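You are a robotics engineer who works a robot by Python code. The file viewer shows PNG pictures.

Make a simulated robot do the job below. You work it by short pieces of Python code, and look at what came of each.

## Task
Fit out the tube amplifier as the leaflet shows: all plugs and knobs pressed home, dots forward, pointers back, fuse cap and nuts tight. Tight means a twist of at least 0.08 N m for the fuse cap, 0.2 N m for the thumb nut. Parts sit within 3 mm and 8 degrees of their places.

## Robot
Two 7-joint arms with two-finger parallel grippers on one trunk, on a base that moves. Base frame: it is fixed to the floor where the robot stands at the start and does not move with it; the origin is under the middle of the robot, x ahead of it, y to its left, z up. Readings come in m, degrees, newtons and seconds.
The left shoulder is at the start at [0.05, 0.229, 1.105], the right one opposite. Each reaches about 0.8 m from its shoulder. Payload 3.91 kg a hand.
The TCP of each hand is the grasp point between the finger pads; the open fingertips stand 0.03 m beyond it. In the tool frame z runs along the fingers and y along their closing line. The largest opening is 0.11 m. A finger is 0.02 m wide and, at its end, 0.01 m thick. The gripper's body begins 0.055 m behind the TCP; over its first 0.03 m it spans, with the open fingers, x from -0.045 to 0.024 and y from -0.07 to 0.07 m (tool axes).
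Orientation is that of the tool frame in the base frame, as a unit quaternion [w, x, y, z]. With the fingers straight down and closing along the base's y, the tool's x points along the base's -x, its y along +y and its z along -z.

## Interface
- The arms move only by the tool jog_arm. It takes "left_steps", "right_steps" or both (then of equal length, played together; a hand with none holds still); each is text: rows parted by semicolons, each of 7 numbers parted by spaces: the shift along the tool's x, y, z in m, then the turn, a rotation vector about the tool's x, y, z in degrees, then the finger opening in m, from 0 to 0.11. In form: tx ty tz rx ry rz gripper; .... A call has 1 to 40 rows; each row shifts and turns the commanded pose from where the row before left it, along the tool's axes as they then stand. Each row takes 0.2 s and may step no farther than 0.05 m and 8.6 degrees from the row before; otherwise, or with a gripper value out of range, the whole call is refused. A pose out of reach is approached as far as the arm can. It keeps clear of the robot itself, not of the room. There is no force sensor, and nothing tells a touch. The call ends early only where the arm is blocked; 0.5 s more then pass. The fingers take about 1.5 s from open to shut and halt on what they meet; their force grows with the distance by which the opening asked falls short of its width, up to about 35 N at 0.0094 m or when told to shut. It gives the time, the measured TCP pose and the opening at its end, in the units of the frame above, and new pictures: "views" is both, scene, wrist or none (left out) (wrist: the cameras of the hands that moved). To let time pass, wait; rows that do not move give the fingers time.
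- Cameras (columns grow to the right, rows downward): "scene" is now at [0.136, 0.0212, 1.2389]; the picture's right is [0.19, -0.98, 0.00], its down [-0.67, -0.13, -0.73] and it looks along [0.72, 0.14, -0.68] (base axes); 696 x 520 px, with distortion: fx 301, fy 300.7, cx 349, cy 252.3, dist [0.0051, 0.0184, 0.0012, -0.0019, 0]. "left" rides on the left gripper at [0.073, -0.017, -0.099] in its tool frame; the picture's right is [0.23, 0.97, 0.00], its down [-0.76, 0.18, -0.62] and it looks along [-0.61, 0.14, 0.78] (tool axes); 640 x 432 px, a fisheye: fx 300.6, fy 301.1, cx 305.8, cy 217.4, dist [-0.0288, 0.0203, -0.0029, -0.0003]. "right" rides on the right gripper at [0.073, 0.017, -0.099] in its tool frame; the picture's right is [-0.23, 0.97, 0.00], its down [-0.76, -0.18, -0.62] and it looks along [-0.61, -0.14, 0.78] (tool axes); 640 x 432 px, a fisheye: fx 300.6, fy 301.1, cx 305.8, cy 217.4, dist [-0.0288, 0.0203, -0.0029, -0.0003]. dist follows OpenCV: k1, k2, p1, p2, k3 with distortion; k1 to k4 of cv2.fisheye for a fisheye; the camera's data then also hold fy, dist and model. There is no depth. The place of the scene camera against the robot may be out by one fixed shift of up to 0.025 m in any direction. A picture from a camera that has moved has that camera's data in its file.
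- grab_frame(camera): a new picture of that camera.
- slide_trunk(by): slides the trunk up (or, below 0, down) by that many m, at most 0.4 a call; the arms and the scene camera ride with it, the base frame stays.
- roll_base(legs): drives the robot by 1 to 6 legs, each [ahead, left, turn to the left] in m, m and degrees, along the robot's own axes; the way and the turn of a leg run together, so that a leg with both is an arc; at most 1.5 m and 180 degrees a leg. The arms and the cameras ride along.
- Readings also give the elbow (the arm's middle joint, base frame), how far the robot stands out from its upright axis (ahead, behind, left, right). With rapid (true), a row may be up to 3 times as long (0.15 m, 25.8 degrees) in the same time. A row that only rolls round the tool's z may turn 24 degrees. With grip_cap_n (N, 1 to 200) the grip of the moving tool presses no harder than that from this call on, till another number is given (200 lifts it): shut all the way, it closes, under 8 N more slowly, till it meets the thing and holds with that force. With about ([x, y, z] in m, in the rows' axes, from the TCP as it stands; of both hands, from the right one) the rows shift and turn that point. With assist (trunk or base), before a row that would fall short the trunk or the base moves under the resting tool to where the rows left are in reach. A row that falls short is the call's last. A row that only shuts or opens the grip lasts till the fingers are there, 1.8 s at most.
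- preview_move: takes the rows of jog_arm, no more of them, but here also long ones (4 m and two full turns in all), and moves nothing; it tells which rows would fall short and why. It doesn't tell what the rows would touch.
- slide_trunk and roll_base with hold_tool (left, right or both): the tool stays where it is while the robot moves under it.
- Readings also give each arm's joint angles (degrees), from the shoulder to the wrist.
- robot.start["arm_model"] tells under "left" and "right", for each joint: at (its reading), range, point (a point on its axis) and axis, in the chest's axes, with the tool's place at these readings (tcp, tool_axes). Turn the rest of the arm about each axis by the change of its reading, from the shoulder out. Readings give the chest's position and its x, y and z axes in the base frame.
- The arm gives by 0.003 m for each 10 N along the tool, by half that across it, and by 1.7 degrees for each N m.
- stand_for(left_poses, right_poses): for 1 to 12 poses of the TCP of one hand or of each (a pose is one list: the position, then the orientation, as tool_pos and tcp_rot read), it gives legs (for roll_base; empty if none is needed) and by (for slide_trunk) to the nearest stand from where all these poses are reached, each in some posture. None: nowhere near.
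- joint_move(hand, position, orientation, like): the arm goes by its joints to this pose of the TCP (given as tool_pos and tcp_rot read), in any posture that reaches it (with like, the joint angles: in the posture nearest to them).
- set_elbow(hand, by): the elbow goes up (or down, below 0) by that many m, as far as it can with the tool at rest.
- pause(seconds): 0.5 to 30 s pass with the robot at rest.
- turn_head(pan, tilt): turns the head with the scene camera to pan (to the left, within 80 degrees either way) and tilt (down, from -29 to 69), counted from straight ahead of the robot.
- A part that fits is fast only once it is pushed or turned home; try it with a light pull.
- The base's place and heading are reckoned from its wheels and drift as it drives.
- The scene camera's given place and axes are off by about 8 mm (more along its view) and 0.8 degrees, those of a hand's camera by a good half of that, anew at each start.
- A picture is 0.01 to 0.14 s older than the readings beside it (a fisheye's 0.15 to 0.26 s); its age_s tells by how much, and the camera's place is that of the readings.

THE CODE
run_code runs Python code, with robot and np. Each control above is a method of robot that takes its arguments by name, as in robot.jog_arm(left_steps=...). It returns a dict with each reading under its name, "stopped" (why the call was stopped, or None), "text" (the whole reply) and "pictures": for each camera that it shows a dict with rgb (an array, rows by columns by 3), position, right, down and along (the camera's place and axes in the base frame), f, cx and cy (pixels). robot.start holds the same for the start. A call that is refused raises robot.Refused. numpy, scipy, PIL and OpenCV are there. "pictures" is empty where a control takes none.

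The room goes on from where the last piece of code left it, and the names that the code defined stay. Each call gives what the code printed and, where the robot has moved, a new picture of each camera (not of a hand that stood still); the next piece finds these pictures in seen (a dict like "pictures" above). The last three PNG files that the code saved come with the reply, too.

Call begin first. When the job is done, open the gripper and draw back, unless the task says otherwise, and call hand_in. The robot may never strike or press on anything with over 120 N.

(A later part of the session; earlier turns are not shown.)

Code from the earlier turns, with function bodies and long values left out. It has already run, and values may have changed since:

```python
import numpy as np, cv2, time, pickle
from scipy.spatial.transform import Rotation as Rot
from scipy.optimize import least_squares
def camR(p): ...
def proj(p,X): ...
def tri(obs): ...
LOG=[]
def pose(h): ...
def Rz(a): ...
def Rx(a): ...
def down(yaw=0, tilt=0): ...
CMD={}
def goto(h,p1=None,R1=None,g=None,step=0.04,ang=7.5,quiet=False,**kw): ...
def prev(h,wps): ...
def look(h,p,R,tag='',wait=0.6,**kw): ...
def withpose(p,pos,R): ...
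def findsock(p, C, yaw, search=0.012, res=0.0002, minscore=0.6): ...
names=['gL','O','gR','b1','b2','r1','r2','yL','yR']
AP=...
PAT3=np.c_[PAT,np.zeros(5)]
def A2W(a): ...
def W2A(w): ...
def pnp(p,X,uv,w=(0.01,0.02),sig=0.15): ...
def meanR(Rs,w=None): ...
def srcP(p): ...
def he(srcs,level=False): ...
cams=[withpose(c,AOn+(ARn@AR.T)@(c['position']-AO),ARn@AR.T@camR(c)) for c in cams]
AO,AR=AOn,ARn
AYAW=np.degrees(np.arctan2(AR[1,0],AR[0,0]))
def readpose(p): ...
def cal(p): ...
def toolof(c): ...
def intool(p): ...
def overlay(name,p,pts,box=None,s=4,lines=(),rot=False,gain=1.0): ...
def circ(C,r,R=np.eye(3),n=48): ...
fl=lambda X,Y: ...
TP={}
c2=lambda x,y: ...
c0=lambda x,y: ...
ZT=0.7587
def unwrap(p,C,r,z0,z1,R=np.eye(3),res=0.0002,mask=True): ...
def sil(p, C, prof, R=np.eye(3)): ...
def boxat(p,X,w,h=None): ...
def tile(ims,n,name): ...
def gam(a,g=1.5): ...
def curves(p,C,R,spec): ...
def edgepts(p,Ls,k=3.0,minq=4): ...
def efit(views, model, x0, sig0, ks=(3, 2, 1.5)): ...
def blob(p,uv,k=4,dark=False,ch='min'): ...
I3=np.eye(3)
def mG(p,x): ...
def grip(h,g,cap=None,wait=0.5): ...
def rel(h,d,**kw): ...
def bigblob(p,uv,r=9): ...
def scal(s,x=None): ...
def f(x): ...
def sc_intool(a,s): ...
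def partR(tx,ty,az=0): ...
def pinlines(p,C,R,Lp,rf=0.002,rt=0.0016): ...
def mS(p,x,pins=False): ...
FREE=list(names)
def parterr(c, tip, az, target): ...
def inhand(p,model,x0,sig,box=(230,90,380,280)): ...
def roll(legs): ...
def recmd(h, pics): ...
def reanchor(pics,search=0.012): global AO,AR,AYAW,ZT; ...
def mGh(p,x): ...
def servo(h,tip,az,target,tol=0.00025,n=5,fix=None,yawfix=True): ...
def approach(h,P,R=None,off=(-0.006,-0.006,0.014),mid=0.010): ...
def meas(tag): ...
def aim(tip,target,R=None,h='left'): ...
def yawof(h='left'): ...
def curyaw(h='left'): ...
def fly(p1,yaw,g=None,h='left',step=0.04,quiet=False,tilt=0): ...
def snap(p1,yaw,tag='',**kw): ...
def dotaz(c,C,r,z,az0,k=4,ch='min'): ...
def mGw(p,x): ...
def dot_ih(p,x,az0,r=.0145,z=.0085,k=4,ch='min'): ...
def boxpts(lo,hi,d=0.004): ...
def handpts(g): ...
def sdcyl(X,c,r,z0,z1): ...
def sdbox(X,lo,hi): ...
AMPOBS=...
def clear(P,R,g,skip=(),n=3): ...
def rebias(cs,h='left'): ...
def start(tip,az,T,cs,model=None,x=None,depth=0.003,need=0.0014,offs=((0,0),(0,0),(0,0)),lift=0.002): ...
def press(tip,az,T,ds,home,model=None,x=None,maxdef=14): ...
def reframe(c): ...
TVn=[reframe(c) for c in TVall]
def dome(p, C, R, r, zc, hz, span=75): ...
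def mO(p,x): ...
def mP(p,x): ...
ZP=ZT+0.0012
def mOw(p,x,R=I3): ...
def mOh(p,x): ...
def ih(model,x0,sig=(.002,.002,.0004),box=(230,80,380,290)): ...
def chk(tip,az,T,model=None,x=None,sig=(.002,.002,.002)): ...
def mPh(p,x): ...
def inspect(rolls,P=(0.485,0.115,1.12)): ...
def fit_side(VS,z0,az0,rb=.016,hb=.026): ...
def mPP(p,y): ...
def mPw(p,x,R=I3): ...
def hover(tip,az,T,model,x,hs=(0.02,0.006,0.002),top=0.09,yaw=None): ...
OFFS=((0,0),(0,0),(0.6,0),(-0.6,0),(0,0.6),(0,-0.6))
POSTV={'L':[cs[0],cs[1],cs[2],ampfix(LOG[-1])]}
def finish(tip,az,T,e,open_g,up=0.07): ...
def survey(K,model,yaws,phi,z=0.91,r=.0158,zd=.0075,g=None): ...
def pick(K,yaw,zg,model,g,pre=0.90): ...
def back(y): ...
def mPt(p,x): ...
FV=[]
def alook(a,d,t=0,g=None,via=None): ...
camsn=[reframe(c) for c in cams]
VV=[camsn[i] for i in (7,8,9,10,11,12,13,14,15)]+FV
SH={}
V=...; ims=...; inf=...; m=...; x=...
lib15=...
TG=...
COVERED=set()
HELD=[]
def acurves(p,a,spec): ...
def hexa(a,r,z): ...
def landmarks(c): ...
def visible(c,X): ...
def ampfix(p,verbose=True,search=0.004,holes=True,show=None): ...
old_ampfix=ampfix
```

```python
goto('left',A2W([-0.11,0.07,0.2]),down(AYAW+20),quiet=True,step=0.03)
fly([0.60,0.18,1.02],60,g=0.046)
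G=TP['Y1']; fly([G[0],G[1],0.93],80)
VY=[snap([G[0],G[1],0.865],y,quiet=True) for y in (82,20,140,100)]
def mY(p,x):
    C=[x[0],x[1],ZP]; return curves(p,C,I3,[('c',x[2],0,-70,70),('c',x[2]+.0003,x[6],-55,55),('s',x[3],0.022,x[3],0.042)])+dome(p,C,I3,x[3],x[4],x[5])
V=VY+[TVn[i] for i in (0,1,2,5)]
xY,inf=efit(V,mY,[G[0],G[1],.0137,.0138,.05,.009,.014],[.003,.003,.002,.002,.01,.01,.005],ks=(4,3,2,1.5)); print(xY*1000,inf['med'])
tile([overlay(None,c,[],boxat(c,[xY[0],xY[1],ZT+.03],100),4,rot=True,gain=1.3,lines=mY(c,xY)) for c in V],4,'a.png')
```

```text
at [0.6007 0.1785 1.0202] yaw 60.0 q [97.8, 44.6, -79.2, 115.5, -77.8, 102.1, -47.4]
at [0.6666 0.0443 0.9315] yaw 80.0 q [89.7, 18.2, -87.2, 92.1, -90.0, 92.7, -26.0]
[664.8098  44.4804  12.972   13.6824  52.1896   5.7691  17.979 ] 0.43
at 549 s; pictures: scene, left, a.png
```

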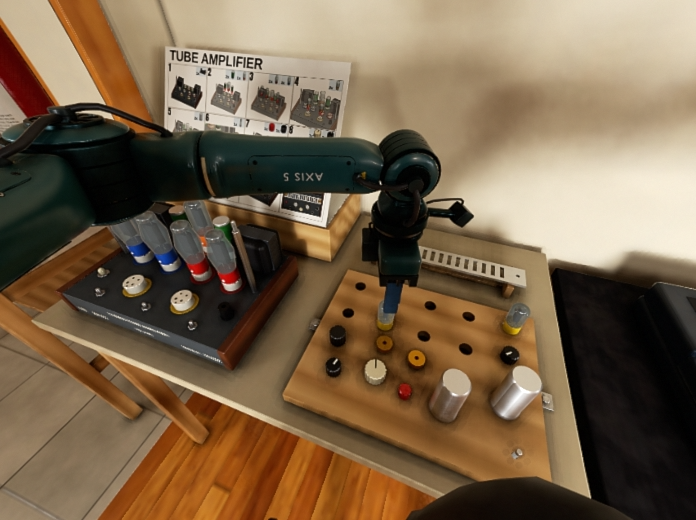

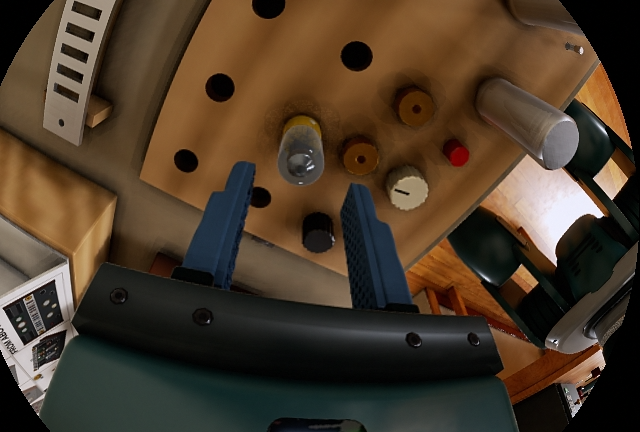

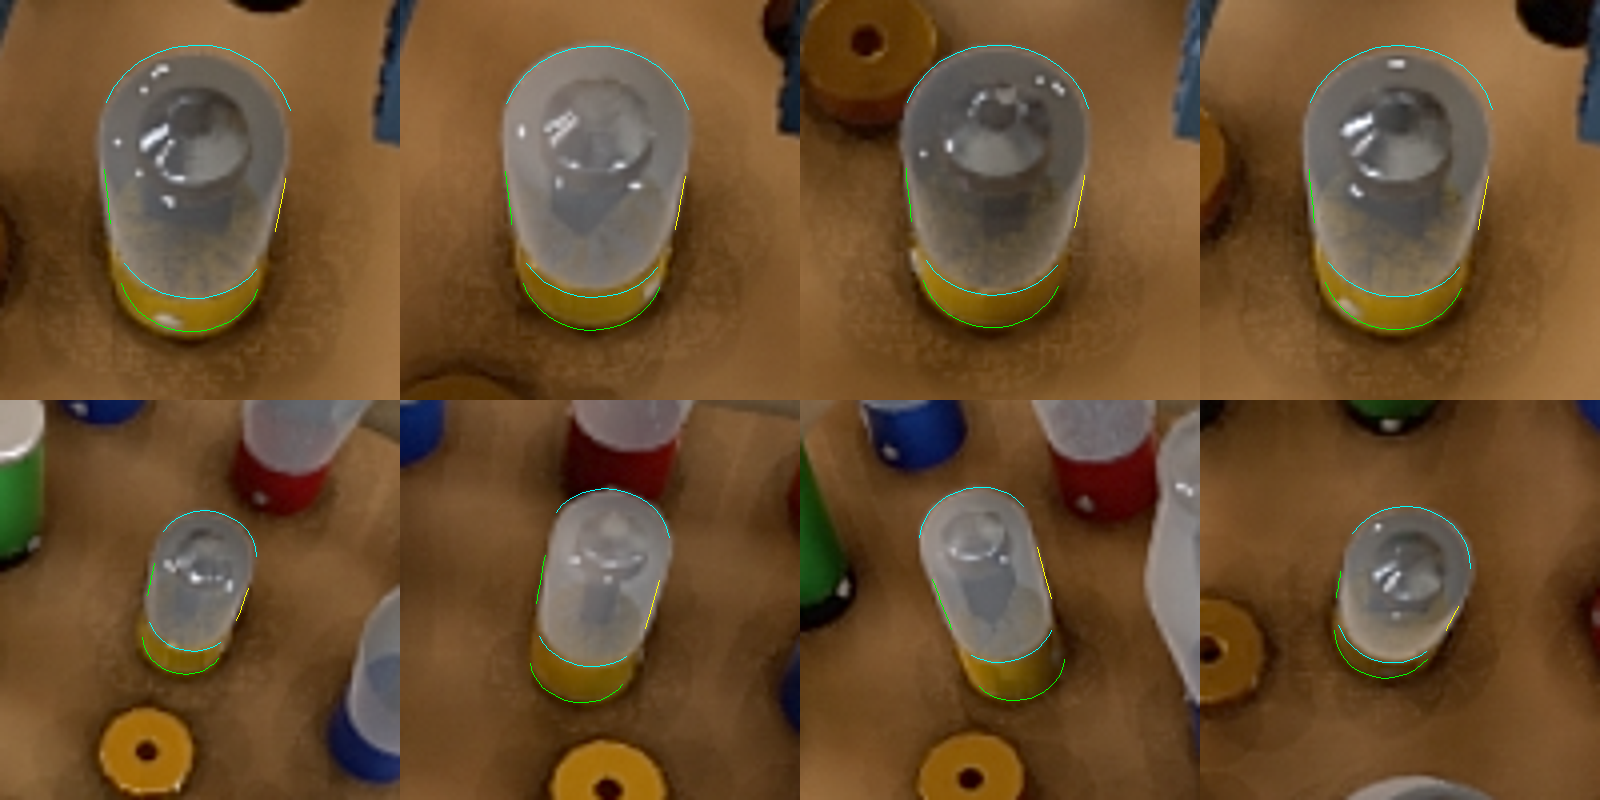

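```python
TP['Y1'][:2]=xY[:2]
def mYw(p,x,R=I3): return curves(p,x[:3],R,[('c',.0136,0,-70,70),('c',.0136,.019,-55,55)])+dome(p,x[:3],R,.0135,.051,.007)
def mYh(p,x): return mYw(p,x,partR(0,0))
IMS=[]; BOX=(230,100,380,290)
x,zz=pick('Y1',100,0.057,mYh,0.042,pre=0.865)
INP=inspect((45,0)); VS=[sc_intool(a,s) for a,s in INP]
tile(IMS,4,'a.png')
xs,m=fit_side(VS,zz,18,rb=.0142,hb=.018)
tile([overlay(None,v,[],boxat(v,[0,0,0.035],220,110),4,lines=m(v,xs),gain=1.3) for v in VS],2,'b.png')
```

```text
[(np.float64(11.2), 'finger', 'N1'), (np.float64(28.2), 'finger', 'tray'), (np.float64(38.8), 'finger', 'N2')]
in hand [-1.13 -0.44 58.72] 0.16 gap 0.0423
in hand [ 0.19  0.59 58.59] 0.16 gap 0.0423
z in tool 58.3
gap 0.0253
in hand [ 0.03  0.04 58.67] 0.14 gap 0.0253
in hand [ 0.12  0.   58.59] 0.24 gap 0.0253
tilt deg [ 0.83 -0.79] az 13.8 offs [[ -8.14  -1.46  -3.13]
 [-10.26   5.68  -2.32]] 0.37
at 565 s; pictures: scene, left, b.png
```

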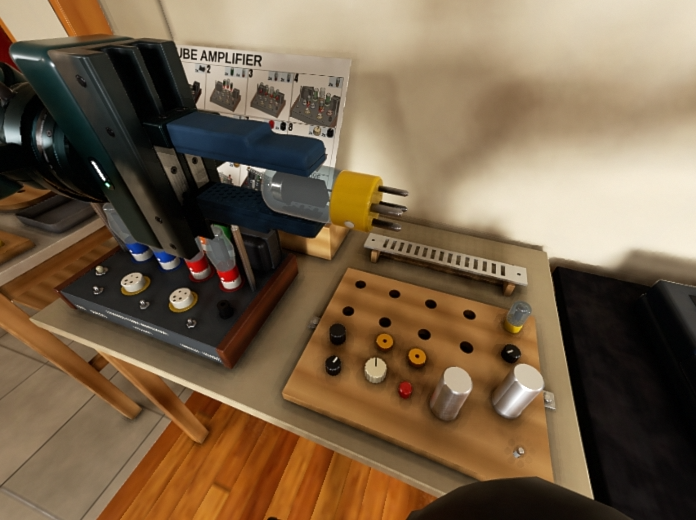

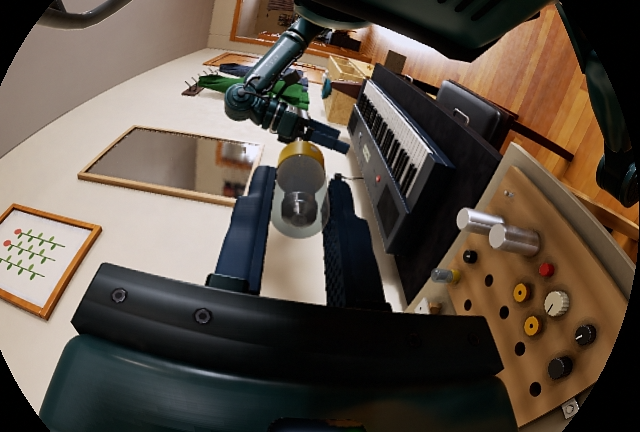

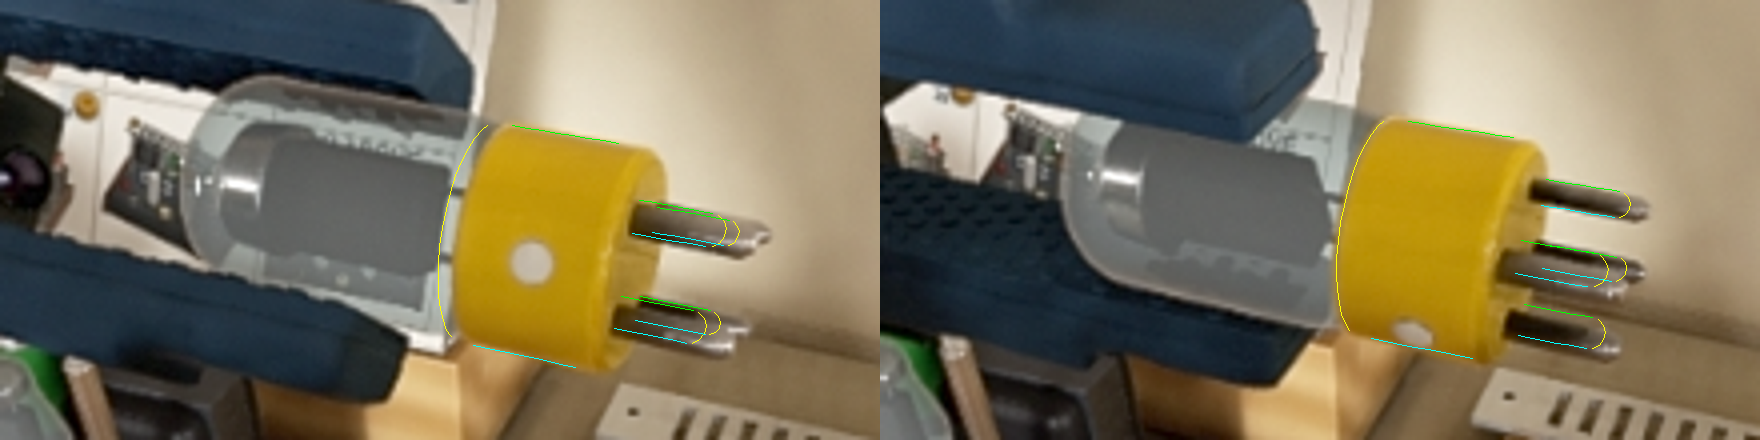

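```python
xs,m=fit_side(VS,zz,18,rb=.0135,hb=.016)
def mYs(p,y):
    C=np.array([0,0,zz])+xs[3+3*p['k']:6+3*p['k']]; R=partR(xs[0],xs[1])
    return curves(p,C,R,[('s',y[0],.018,y[0],.042)])+dome(p,C,R,y[0],y[1],y[2])
y,inf=efit(VS,mYs,[.013,.048,.008],[.002,.004,.004]); print(y*1000)
tile([overlay(None,v,[],boxat(v,[0,0,0.035],220,110),4,lines=m(v,xs)+mYs(v,y),gain=1.3) for v in VS],2,'b.png')
def mYw(p,x,R=I3): return curves(p,x[:3],R,[('c',.0131,0,-70,70),('c',.0133,.016,-55,55)])+dome(p,x[:3],R,*y)
back(20); IMS=[]
p,x=ih(mYh,[0,0,zz],box=BOX); print(dot_ih(p,x,18,r=.0136,z=.0087,ch=2))
tile(IMS,4,'a.png')
```

```text
tilt deg [-0.35  1.21] az 17.61 offs [[ 0.1   0.39  0.03]
 [-3.13  1.36 -1.23]] 0.29
[14.4357 45.7517 10.8533]
in hand [ 2.7  -0.38 53.77] 0.31 gap 0.0253
(array([18.29,  7.37]), 55, array([313.5, 148.4]))
at 570 s; pictures: scene, left, b.png, a.png
```

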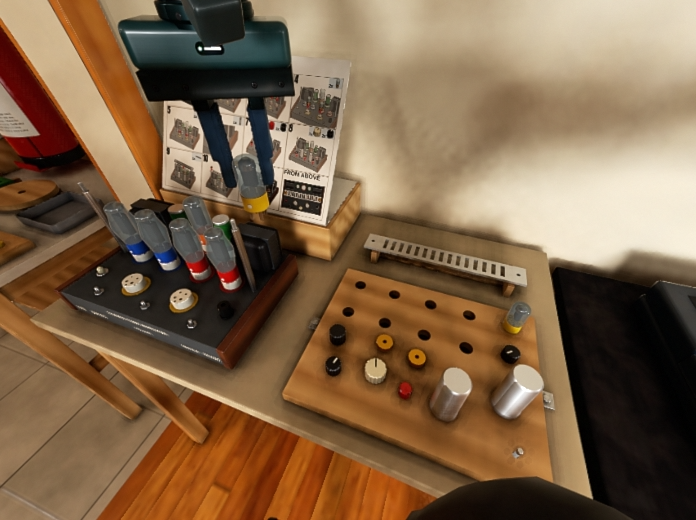

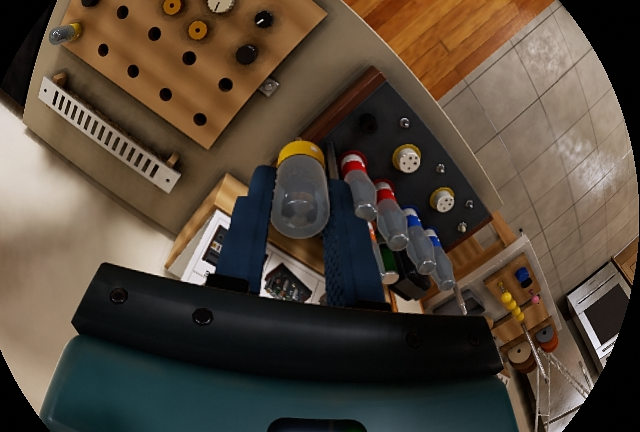

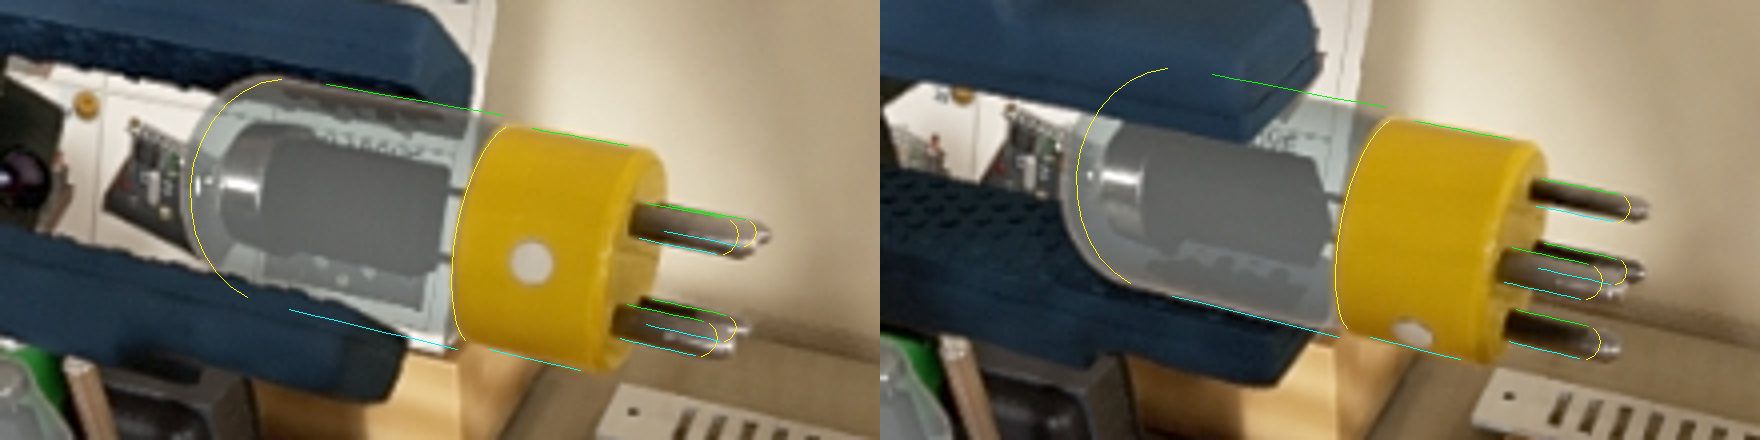

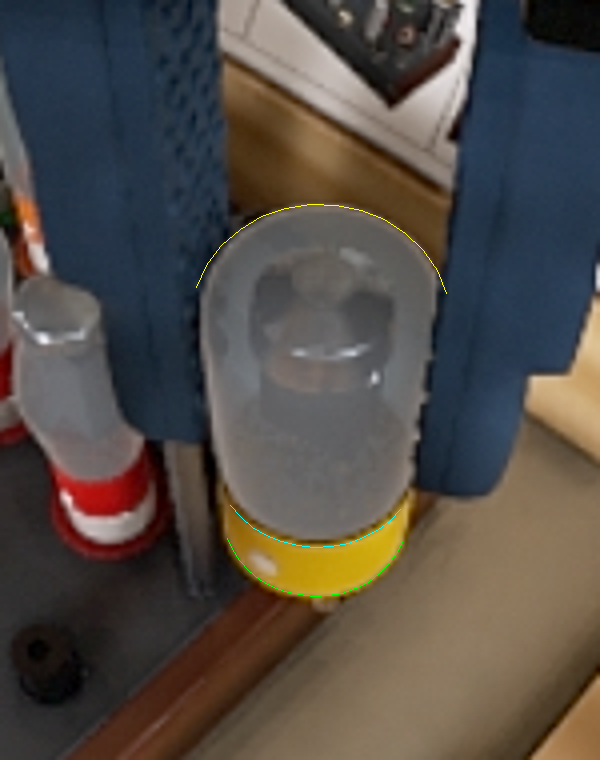

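```python
xs,m=fit_side(VS,zz+0.001,18,rb=.0138,hb=.018)
tile([overlay(None,v,[],boxat(v,[0,0,0.035],220,110),4,lines=m(v,xs),gain=1.3) for v in VS],2,'b.png')
def mYw(p,x,R=I3): return curves(p,x[:3],R,[('c',.0136,0,-70,70),('c',.0134,.0185,-55,55)])+dome(p,x[:3],R,.0135,.051,.007)
IMS=[]; p,x=ih(mYh,[0,0,zz],box=BOX); print(dot_ih(p,x,18,r=.0141,z=.0087,ch=2))
HELD[:]=[(.014,-0.002,.058)]
tip=np.array([x[0]+0.0003,0.00025,zz+0.014]); az=17.8; S='yL'
print(clear(aim(tip,AP[S]+[0,0,-.0145],down(AYAW+az)),down(AYAW+az),0.036))
fly([0.59,0.40,1.05],AYAW+az)
cs=hover(tip,az,AP[S],mYh,x,hs=(0.03,0.015,0.005),top=0.11)
tile(IMS,4,'a.png')
```

```text
tilt deg [ 0.37 -0.48] az 14.14 offs [[-5.58 -1.01 -1.36]
 [-6.29  3.11 -1.6 ]] 0.41
in hand [ 0.12  0.08 59.05] 0.14 gap 0.0253
(array([18.39,  7.86]), 61, array([313.5 , 148.36]))
[(np.float64(7.8), 'body', 'b2'), (np.float64(15.3), 'body', 'r1'), (np.float64(16.8), 'body', 'b1')]
at [0.5902 0.4004 1.0493] yaw 8.3 q [103.8, 76.6, -80.2, 109.5, -78.6, 110.6, -136.1]
tip-target mm [ 0.59 -0.44 29.65] yaw err 0.15 lean [-0.02  0.1 ] | cmd-actual z 0.3
tip-target mm [ 0.41 -0.63 15.2 ] yaw err 0.18 lean [-0.02  0.1 ] | cmd-actual z -0.2
tip-target mm [ 0.17 -0.72  5.8 ] yaw err 0.15 lean [0.06 0.09] | cmd-actual z -0.8
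   in hand [ 0.04  0.06 59.05]
used ['yR'] 395 med 0.09 dx [0.8 0.3 0. ] [-0.1   0.02 -0.07]
[87.7, 79.1, -91.3, 95.5, -90.7, 86.5, -155.0] 0.0946403126810696
at 578 s; pictures: scene, left, b.png, a.png
```

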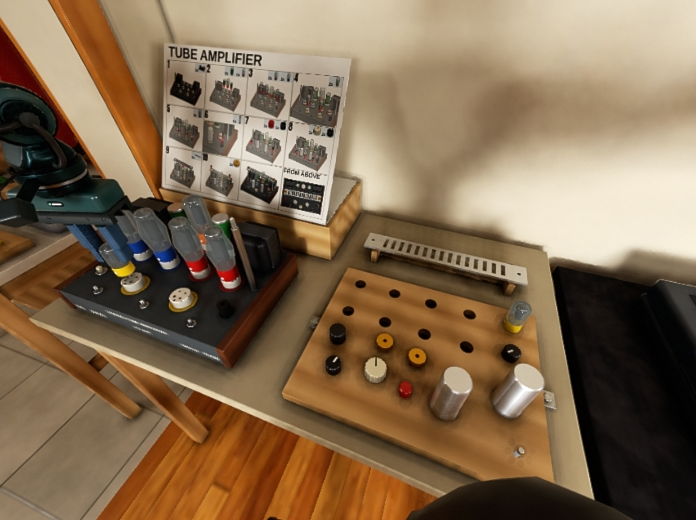

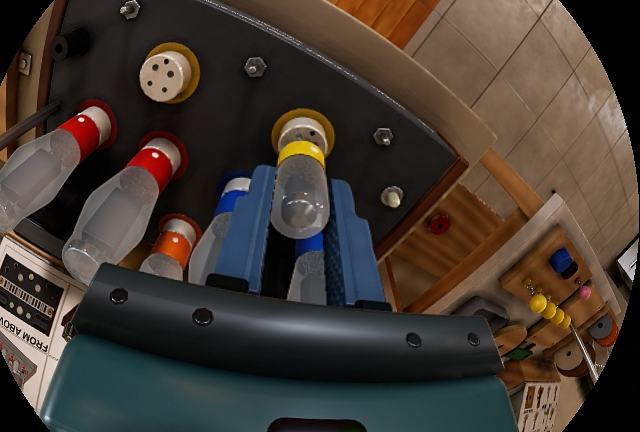

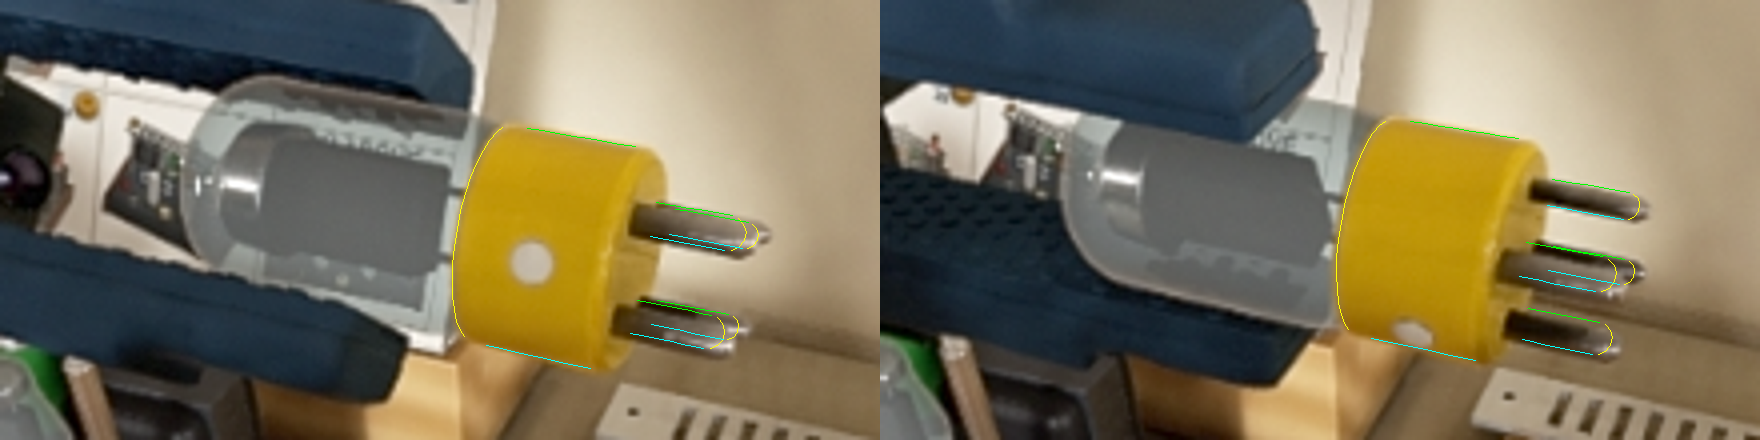

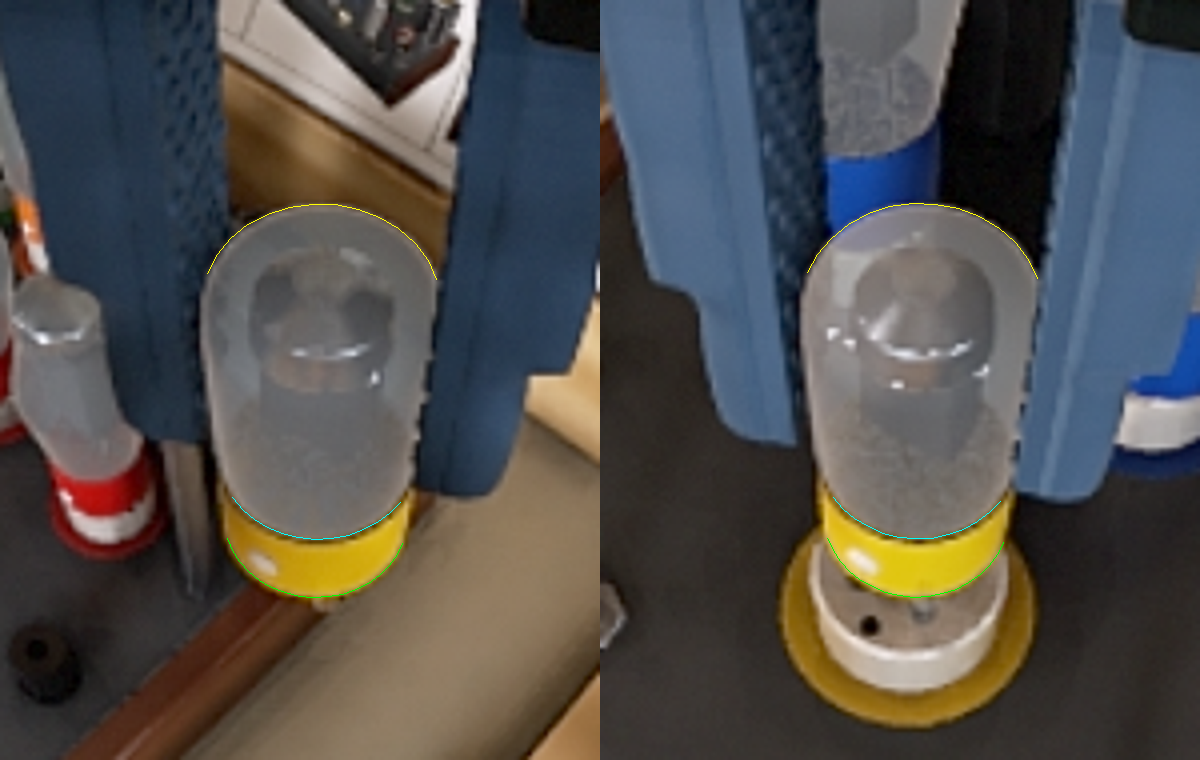

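```python
IMS=[]
if start(tip,az,AP[S],cs,mYh,x,offs=OFFS,need=0.0018):
    e=press(tip,az,AP[S],(8,14,18,21,23),15.3,mYh,x,maxdef=7.5)
tile(IMS[-3:],4,'c.png')
```

```text
rebias [ 0.31 -0.53  0.22]
tip-target mm [ 0.18  0.38 -2.61] yaw err 0.17 lean [-0.18  0.23] | cmd-actual z -0.4
   in hand [ 0.33  0.14 58.62]
tip-target mm [ 0.17  0.29 -7.97] yaw err 0.19 lean [-0.07  0.16] | cmd-actual z -0.0
   in hand [ 0.45  0.13 58.4 ]
tip-target mm [  0.12   0.39 -12.74] yaw err 0.19 lean [-0.09  0.21] | cmd-actual z -1.3
   in hand [ 0.21  0.03 58.79]
tip-target mm [  0.36   0.09 -13.16] yaw err 0.19 lean [-0.07  0.3 ] | cmd-actual z -4.8
   in hand [ 0.08  0.08 58.94]
tip-target mm [  0.4    0.16 -13.16] yaw err 0.16 lean [-0.11  0.26] | cmd-actual z -7.8
   in hand [ 0.35  0.12 58.56]
at 587 s; pictures: scene, left, c.png
```

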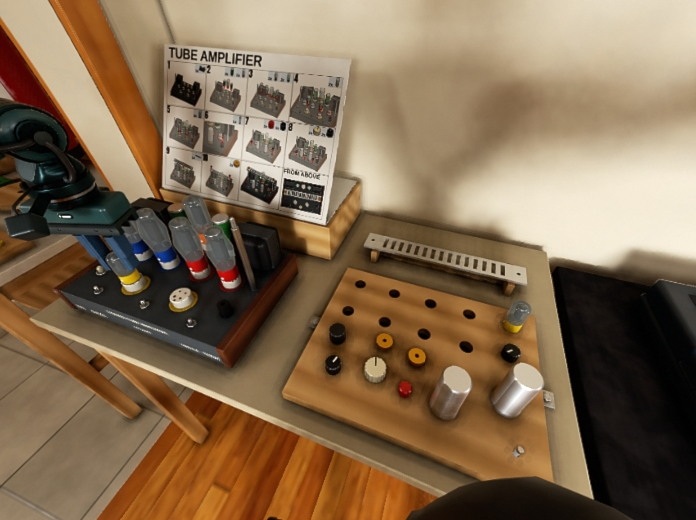

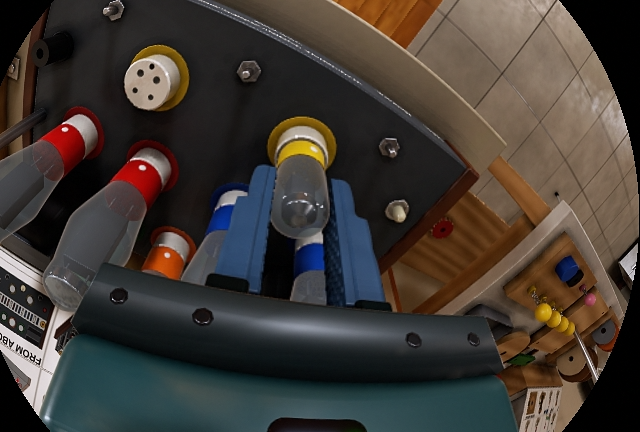

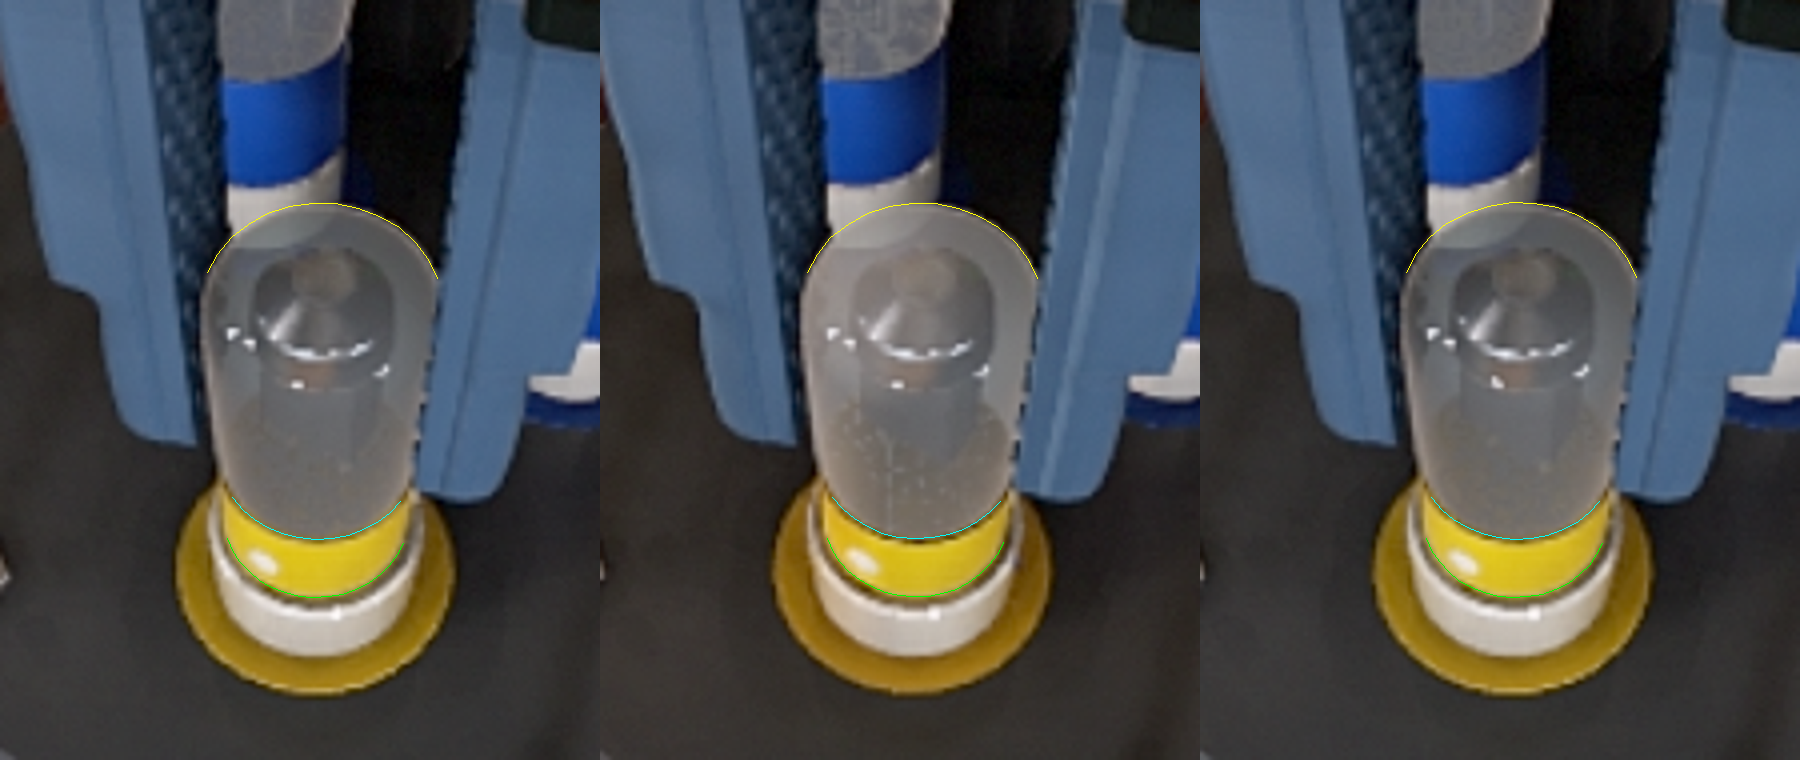

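```python
finish(tip,az,AP[S],e,0.036); FREE.remove(S); AMPOBS[S]=(AP[S][:2],[(.014,0,.06)]); HELD[:]=[]
goto('left',[*CMD['left'][0][:2],1.03],quiet=True)
fly([0.60,0.15,1.03],10,g=0.042)
G=TP['Y2']; print(G)
for y in (-50,-40): prev('left',[([0.66,-0.08,0.96],down(-20)),([G[0],G[1],0.90],down(y)),([G[0],G[1],0.817],down(y))])
for k,z in (('S2',0.83),('K2',0.79)): prev('left',[([0.6,-0.08,0.96],down(0)),([TP[k][0],TP[k][1],z],down(0))])
prev('left',[([0.55,-0.08,0.96],down(0)),([0.5025,-0.135,0.79],down(0))])
```

```text
tip-target mm [  0.43   0.17 -13.21] yaw err 0.11 lean [-0.25  0.34] | cmd-actual z 2.4
PULL moved -0.05 mm
gap 0.0364
at [0.5988 0.1507 1.0329] yaw 10.0 q [100.3, 39.6, -80.4, 114.0, -76.2, 101.1, -93.4]
[ 0.6987 -0.1678  0.8127]
left hand would fall short: row 2, 3 (row 2: joint 2 at its end (1 is at the shoulder); short by 0.018 m and 5.0 degrees; no clear posture reaches the last pose from here; it does with the base 0.1 m ahead and 0.0 to the left; it does with the tool turned by [-11.0, -10.0, 0.0] degrees about the base axes; with assist the robot looks for a place from which the rows are in reach)
left hand would fall short: row 2, 3 (row 2: joint 2 at its end (1 is at the shoulder); short by 0.018 m and 3.0 degrees; no clear posture reaches the last pose from here; it does with the base 0.1 m ahead and 0.0 to the left; it does with the tool turned by [-10.0, -11.0, 0.0] degrees about the base axes; with assist the robot looks for a place from which the rows are in reach)
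every row is in reach
every row is in reach
every row is in reach
at 597 s; pictures: scene, left
```

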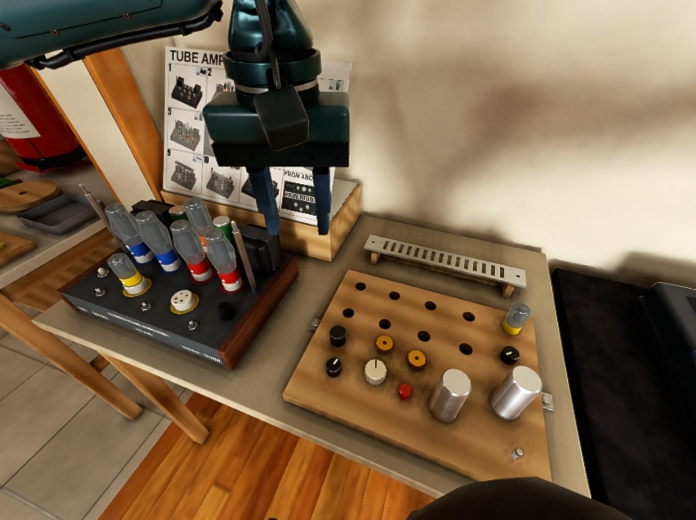

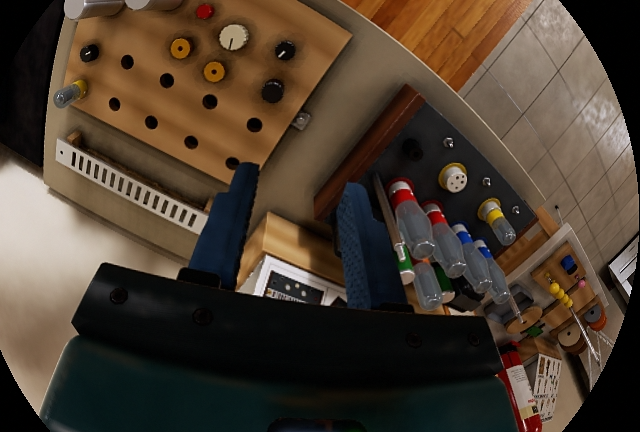

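```python
for d in (45,55,65): print(d,clear(A2W(AP['yR']+[0,0,0.057]),down(AYAW+d),0.036))
roll([[0,0,-14]])
print(pose('left')[0],yawof())
G=TP['Y2']
r=prev('left',[([0.66,-0.08,0.96],down(-20)),([G[0],G[1],0.87],down(-45)),([G[0],G[1],0.817],down(-45))])
```

```text
45 [(np.float64(7.0), 'body', 'r1'), (np.float64(7.0), 'body', 'r2'), (np.float64(20.6), 'finger', 'r2')]
55 [(np.float64(7.0), 'body', 'r1'), (np.float64(7.0), 'body', 'r2'), (np.float64(17.9), 'finger', 'r1')]
65 [(np.float64(7.0), 'body', 'r1'), (np.float64(7.0), 'body', 'r2'), (np.float64(10.6), 'finger', 'r1')]
[0.2119, 0.0173, -13.9] [0.2136, 0.0199, 1.1123] head pan, tilt: [11.2, 43.1]
[0.6187 0.0533 1.0333] -4.013744192990331
every row is in reach
at 599 s; pictures: scene, right, left
```

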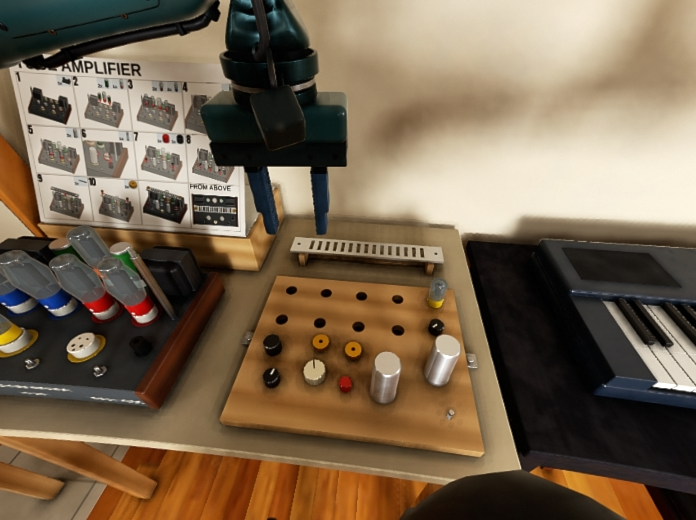

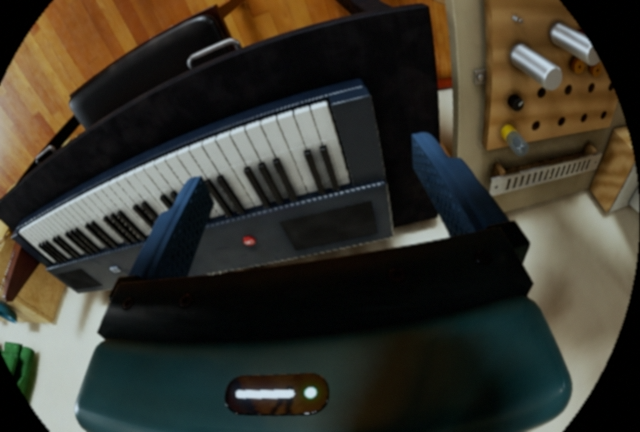

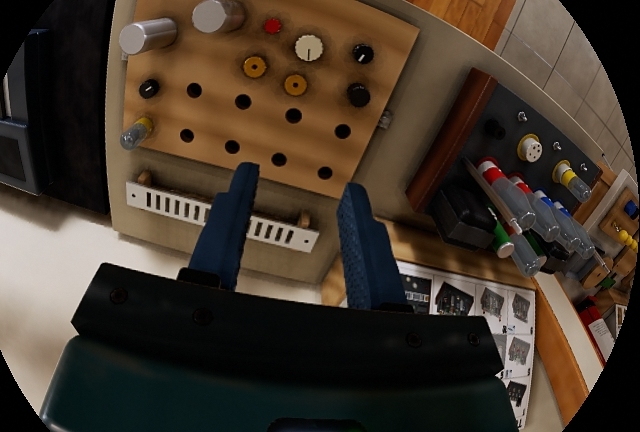

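```python
def side_az(v,z0,az0,rb,hb,zd=.0087):
    m=lambda p,x:curves(p,np.array([0,0,z0])+x,partR(0,0),[('s',rb,0.003,rb,hb-.002),('c',rb,hb,-70,70)])
    x,inf=efit([v],m,np.zeros(3),[.001]*3,ks=(6,4,2)); C=np.array([0,0,z0])+x
    X=lambda a,z:C+[(rb+.0002)*np.cos(np.radians(a)),(rb+.0002)*np.sin(np.radians(a)),-z]
    u0=proj(v,X(az0,zd))[0]; g=v['rgb'].min(2).astype(np.float32); g=cv2.blur(g,(7,7)); k=9
    w=g[int(u0[1])-k:int(u0[1])+k+1,int(u0[0])-k:int(u0[0])+k+1]; j=np.unravel_index(w.argmax(),w.shape); u1=(int(u0[0])-k+j[1],int(u0[1])-k+j[0])
    u=bigblob(dict(rgb=np.repeat(v['rgb'].min(2)[...,None],3,2)),u1)
    s=least_squares(lambda y:proj(v,X(y[0],y[1]/1000))[0]-u,[az0,zd*1000]); print('side az,z',s.x.round(2),'off',(x*1000).round(1))
    return s.x[0],overlay(None,v,[X(s.x[0],s.x[1]/1000)],boxat(v,C-[0,0,.005],140,100),5,lines=m(v,x),gain=1.3)
a_,im1=side_az(VS[0],zz,18,.0135,.0175)
fly([0.66,-0.08,0.96],-20)
Ypics=[]
x=survey('Y2',mYw,(-20,-45),81.5,z=0.868,r=.0141)
IMS=[]; x,zz=pick('Y2',-45,0.057,mYh,0.042,pre=0.865)
tile(IMS,4,'b.png'); im1.save('c.png')
```

```text
side az,z [19.89  6.06] off [-2.4 -0.3 -1.4]
at [ 0.6583 -0.0812  0.9581] yaw -20.0 q [92.4, 15.3, -86.5, 88.7, -87.7, 94.2, -112.3]
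Y2 [ 700.33 -166.76  757.29] 0.34
   [ 699.29 -167.34  760.14] (array([58.91,  1.82]), 23)
   [ 700.3  -166.63  757.38] (array([107.67,  28.18]), 15)
[(np.float64(27.3), 'finger', 'K2'), (np.float64(28.2), 'finger', 'tray'), (np.float64(59.8), 'cam', 'S2')]
in hand [ 0.35 -0.51 58.06] 0.19 gap 0.0423
z in tool 57.1
gap 0.0257
in hand [ 0.26  0.13 58.42] 0.26 gap 0.0257
in hand [ 0.61 -0.02 57.86] 0.31 gap 0.0257
at 612 s; pictures: scene, left, a.png, b.png, c.png
```

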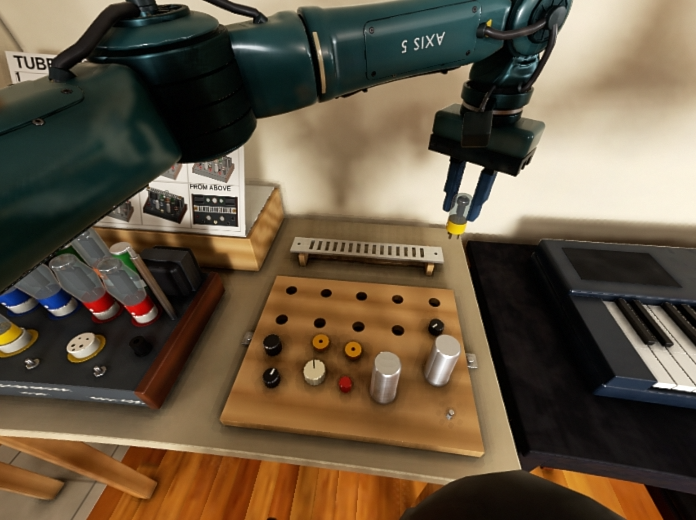

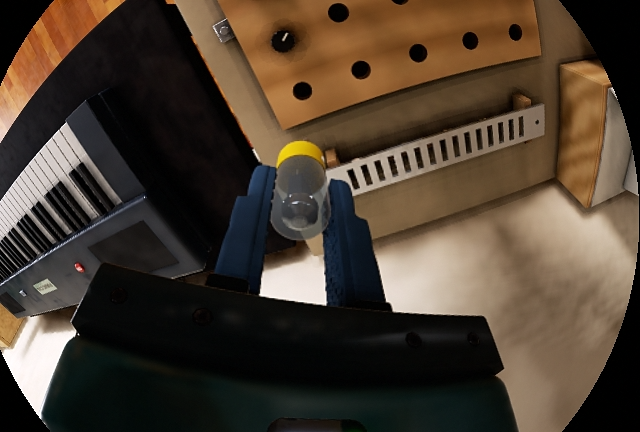

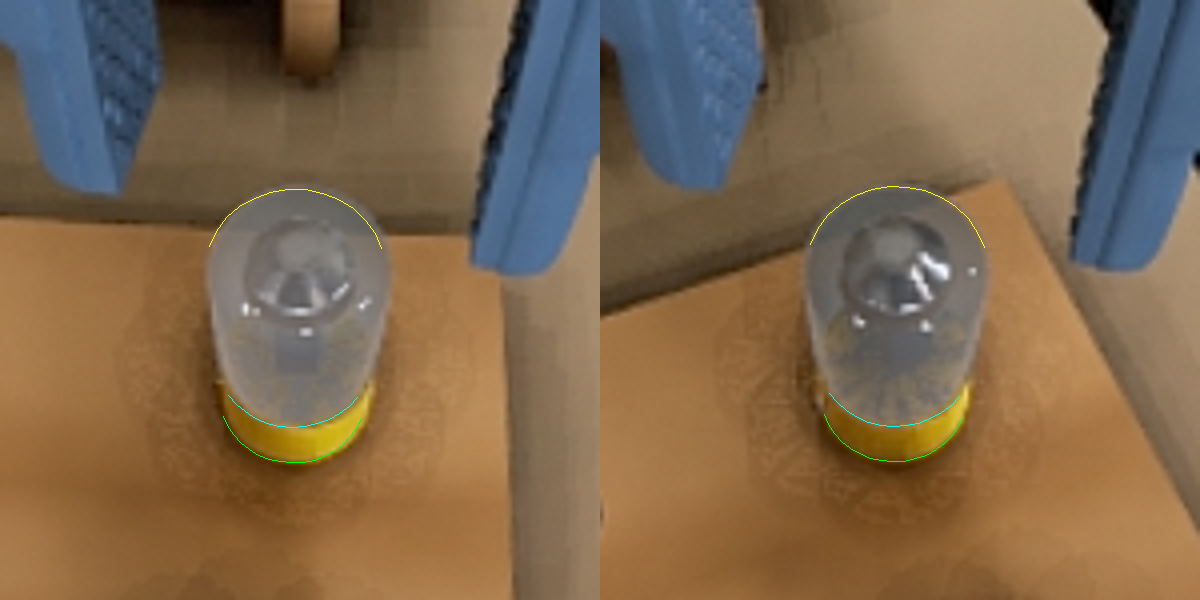

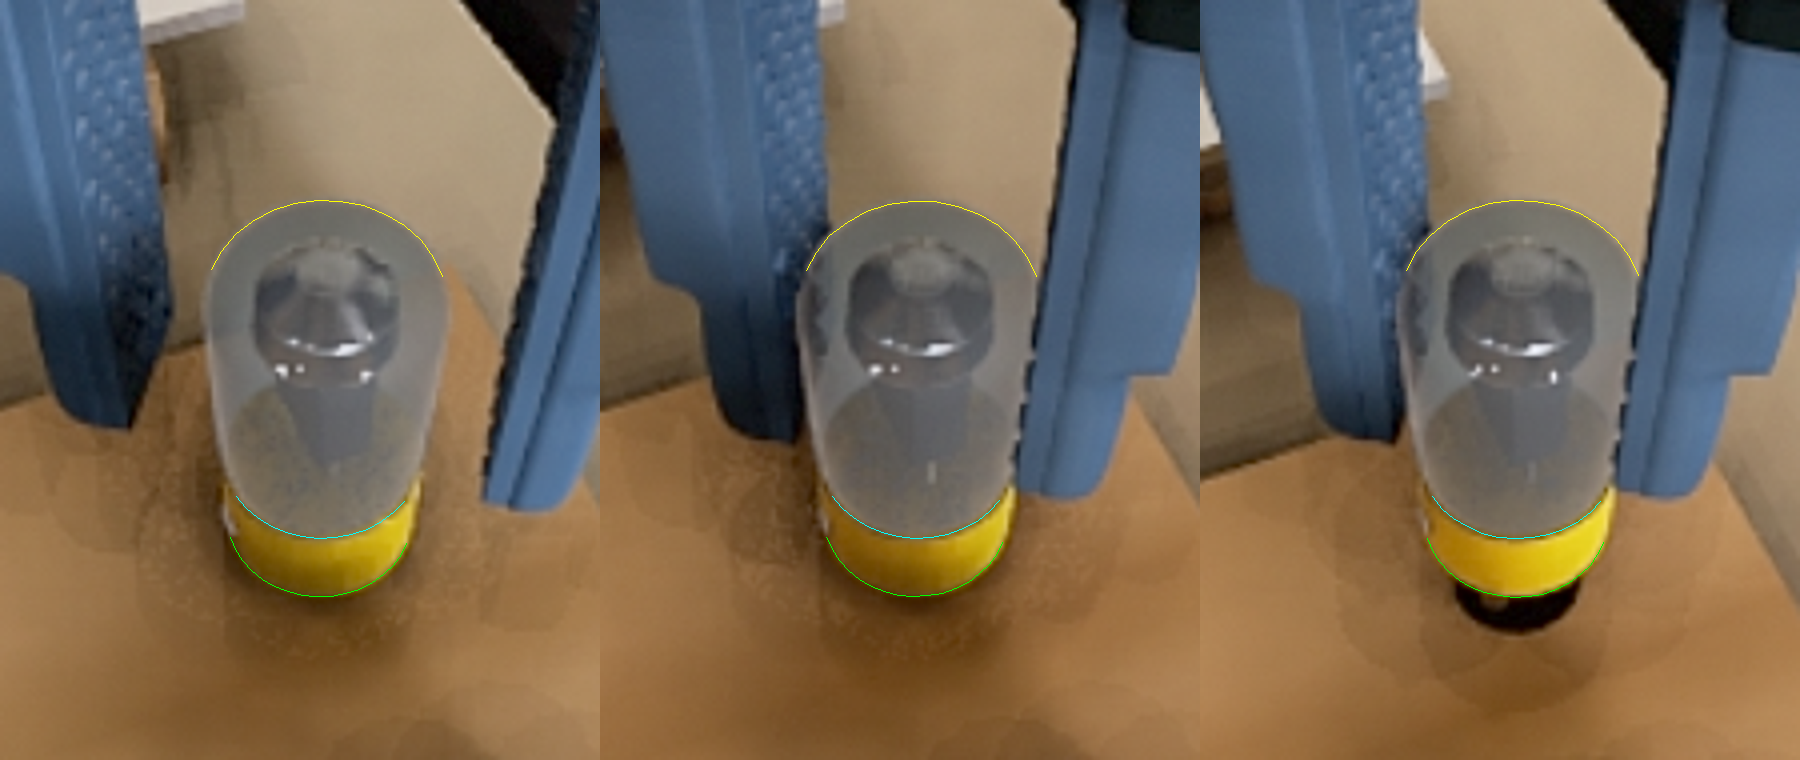

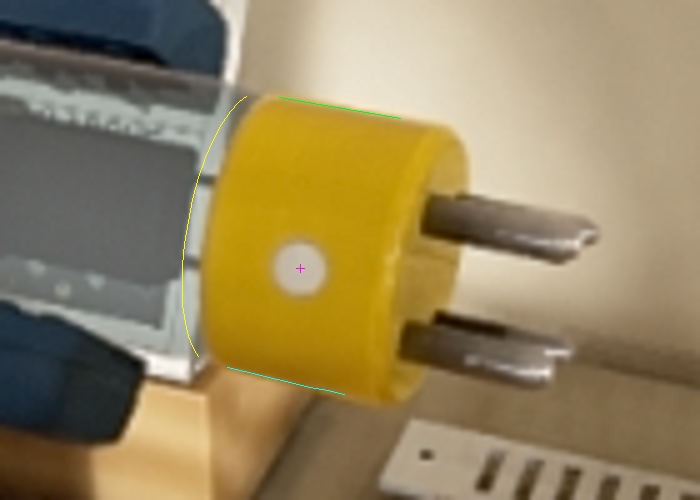

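```python
src=open('lib15.py').read()
i=src.index('def ampfix'); a=src[i:].replace("holes=True,show=None):","holes=True,show=None,ks=(3.5,2,1.2),w0=(0.0007,0.0015)):").replace("for k in (3.5,2,1.2):","for k in ks:").replace("y[:3]/0.0007,y[3:]/0.0015","y[:3]/w0[0],y[3:]/w0[1]")
exec(a); open('lib15b.py','w').write(a)
def reanchor(pics):
    global AO,AR,AYAW,ZT,ZP
    for it in range(2):
        ds=[];ts=[]
        for p in pics:
            c0_=cal(p); c=ampfix(p,search=0.012,ks=(7,5,3,2,1.2) if it==0 else (3,2,1.2),w0=(0.004,0.003),verbose=it==1)
            G=camR(c0_)@camR(c).T; X=c['position']+c['along']*0.2; X0=c0_['position']+c0_['along']*0.2
            ts.append(np.degrees(Rot.from_matrix(G).as_rotvec()[2])); ds.append((X,X0))
        t=np.mean(ts); d=np.mean([X0-(AO+Rz(t)@(X-AO)) for X,X0 in ds],0); print('shift',(d*1000).round(2),'turn %.2f'%t,np.round(ts,2))
        for k in TP: TP[k]=AO+d+Rz(t)@(TP[k]-AO)
        AO=AO+d; AR=Rz(t)@AR; AYAW+=t; ZT+=d[2]; ZP+=d[2]
HELD[:]=[(.014,-0.002,.058)]
fly([0.62,0.02,1.03],10)
roll([[0,0,14]])
goto('left',None,down(20),quiet=True)
INP=inspect((75,100)); VS=[sc_intool(a,s) for a,s in INP]
o=[side_az(v,zz+0.001,54,.0137,.0175) for v in VS]; tile([i[1] for i in o],2,'b.png')
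back(45)
fly([0.60,0.36,1.05],45)
RA=[look('left',A2W([-0.075,-0.04,0.2]),down(45)),look('left',A2W([-0.075,0.0,0.17]),down(20)),look('left',A2W([-0.075,-0.05,0.16]),down(45))]
reanchor(RA); recmd('left',RA)
```

```text
at [0.6213 0.0194 1.0297] yaw 10.0 q [99.9, 33.3, -81.1, 109.3, -77.0, 100.4, -77.8]
[0.2134, 0.0194, -0.2] [0.2136, 0.0199, 1.1123] head pan, tilt: [11.2, 43.1]
side az,z [54.87  7.56] off [-3.4 -4.1 -1.7]
side az,z [54.74  7.6 ] off [-0.4 -4.3 -2. ]
at [0.5989 0.3599 1.0484] yaw 45.0 q [101.7, 71.6, -79.2, 111.5, -78.0, 108.7, -92.6]
left at [0.6065 0.3968 1.0138] err mm [-0.8  1.  -0.7] deg [-0.11 -0.04  0.03] gap 0.0257
left at [0.6131 0.4355 0.9844] err mm [-0.8  0.3 -0.1] deg [-0.11 -0.02  0.04] gap 0.0257
left at [0.6047 0.3862 0.9747] err mm [-0.9  0.3  0.2] deg [-0.11 -0.04  0.03] gap 0.0257
shift [ 0.35  0.27 -0.58] turn 0.04 [0.05 0.05 0.02]
used ['yR'] 290 med 0.13 dx [-0.6  0.1  0.2] [ 0.03 -0.23 -0.01]
used ['yR'] 343 med 0.07 dx [-0.8 -0.2 -0.8] [-0.11 -0.26 -0.01]
used ['yR'] 256 med 0.09 dx [-0.6  0.4 -0.3] [-0.01 -0.23  0.02]
shift [-0.  0.  0.] turn 0.00 [ 0.01  0.01 -0.02]
cmd shift [-0.8  0.2 -0.3] [-0.07 -0.04 -0.  ]
at 634 s; pictures: scene, right, left, b.png
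```

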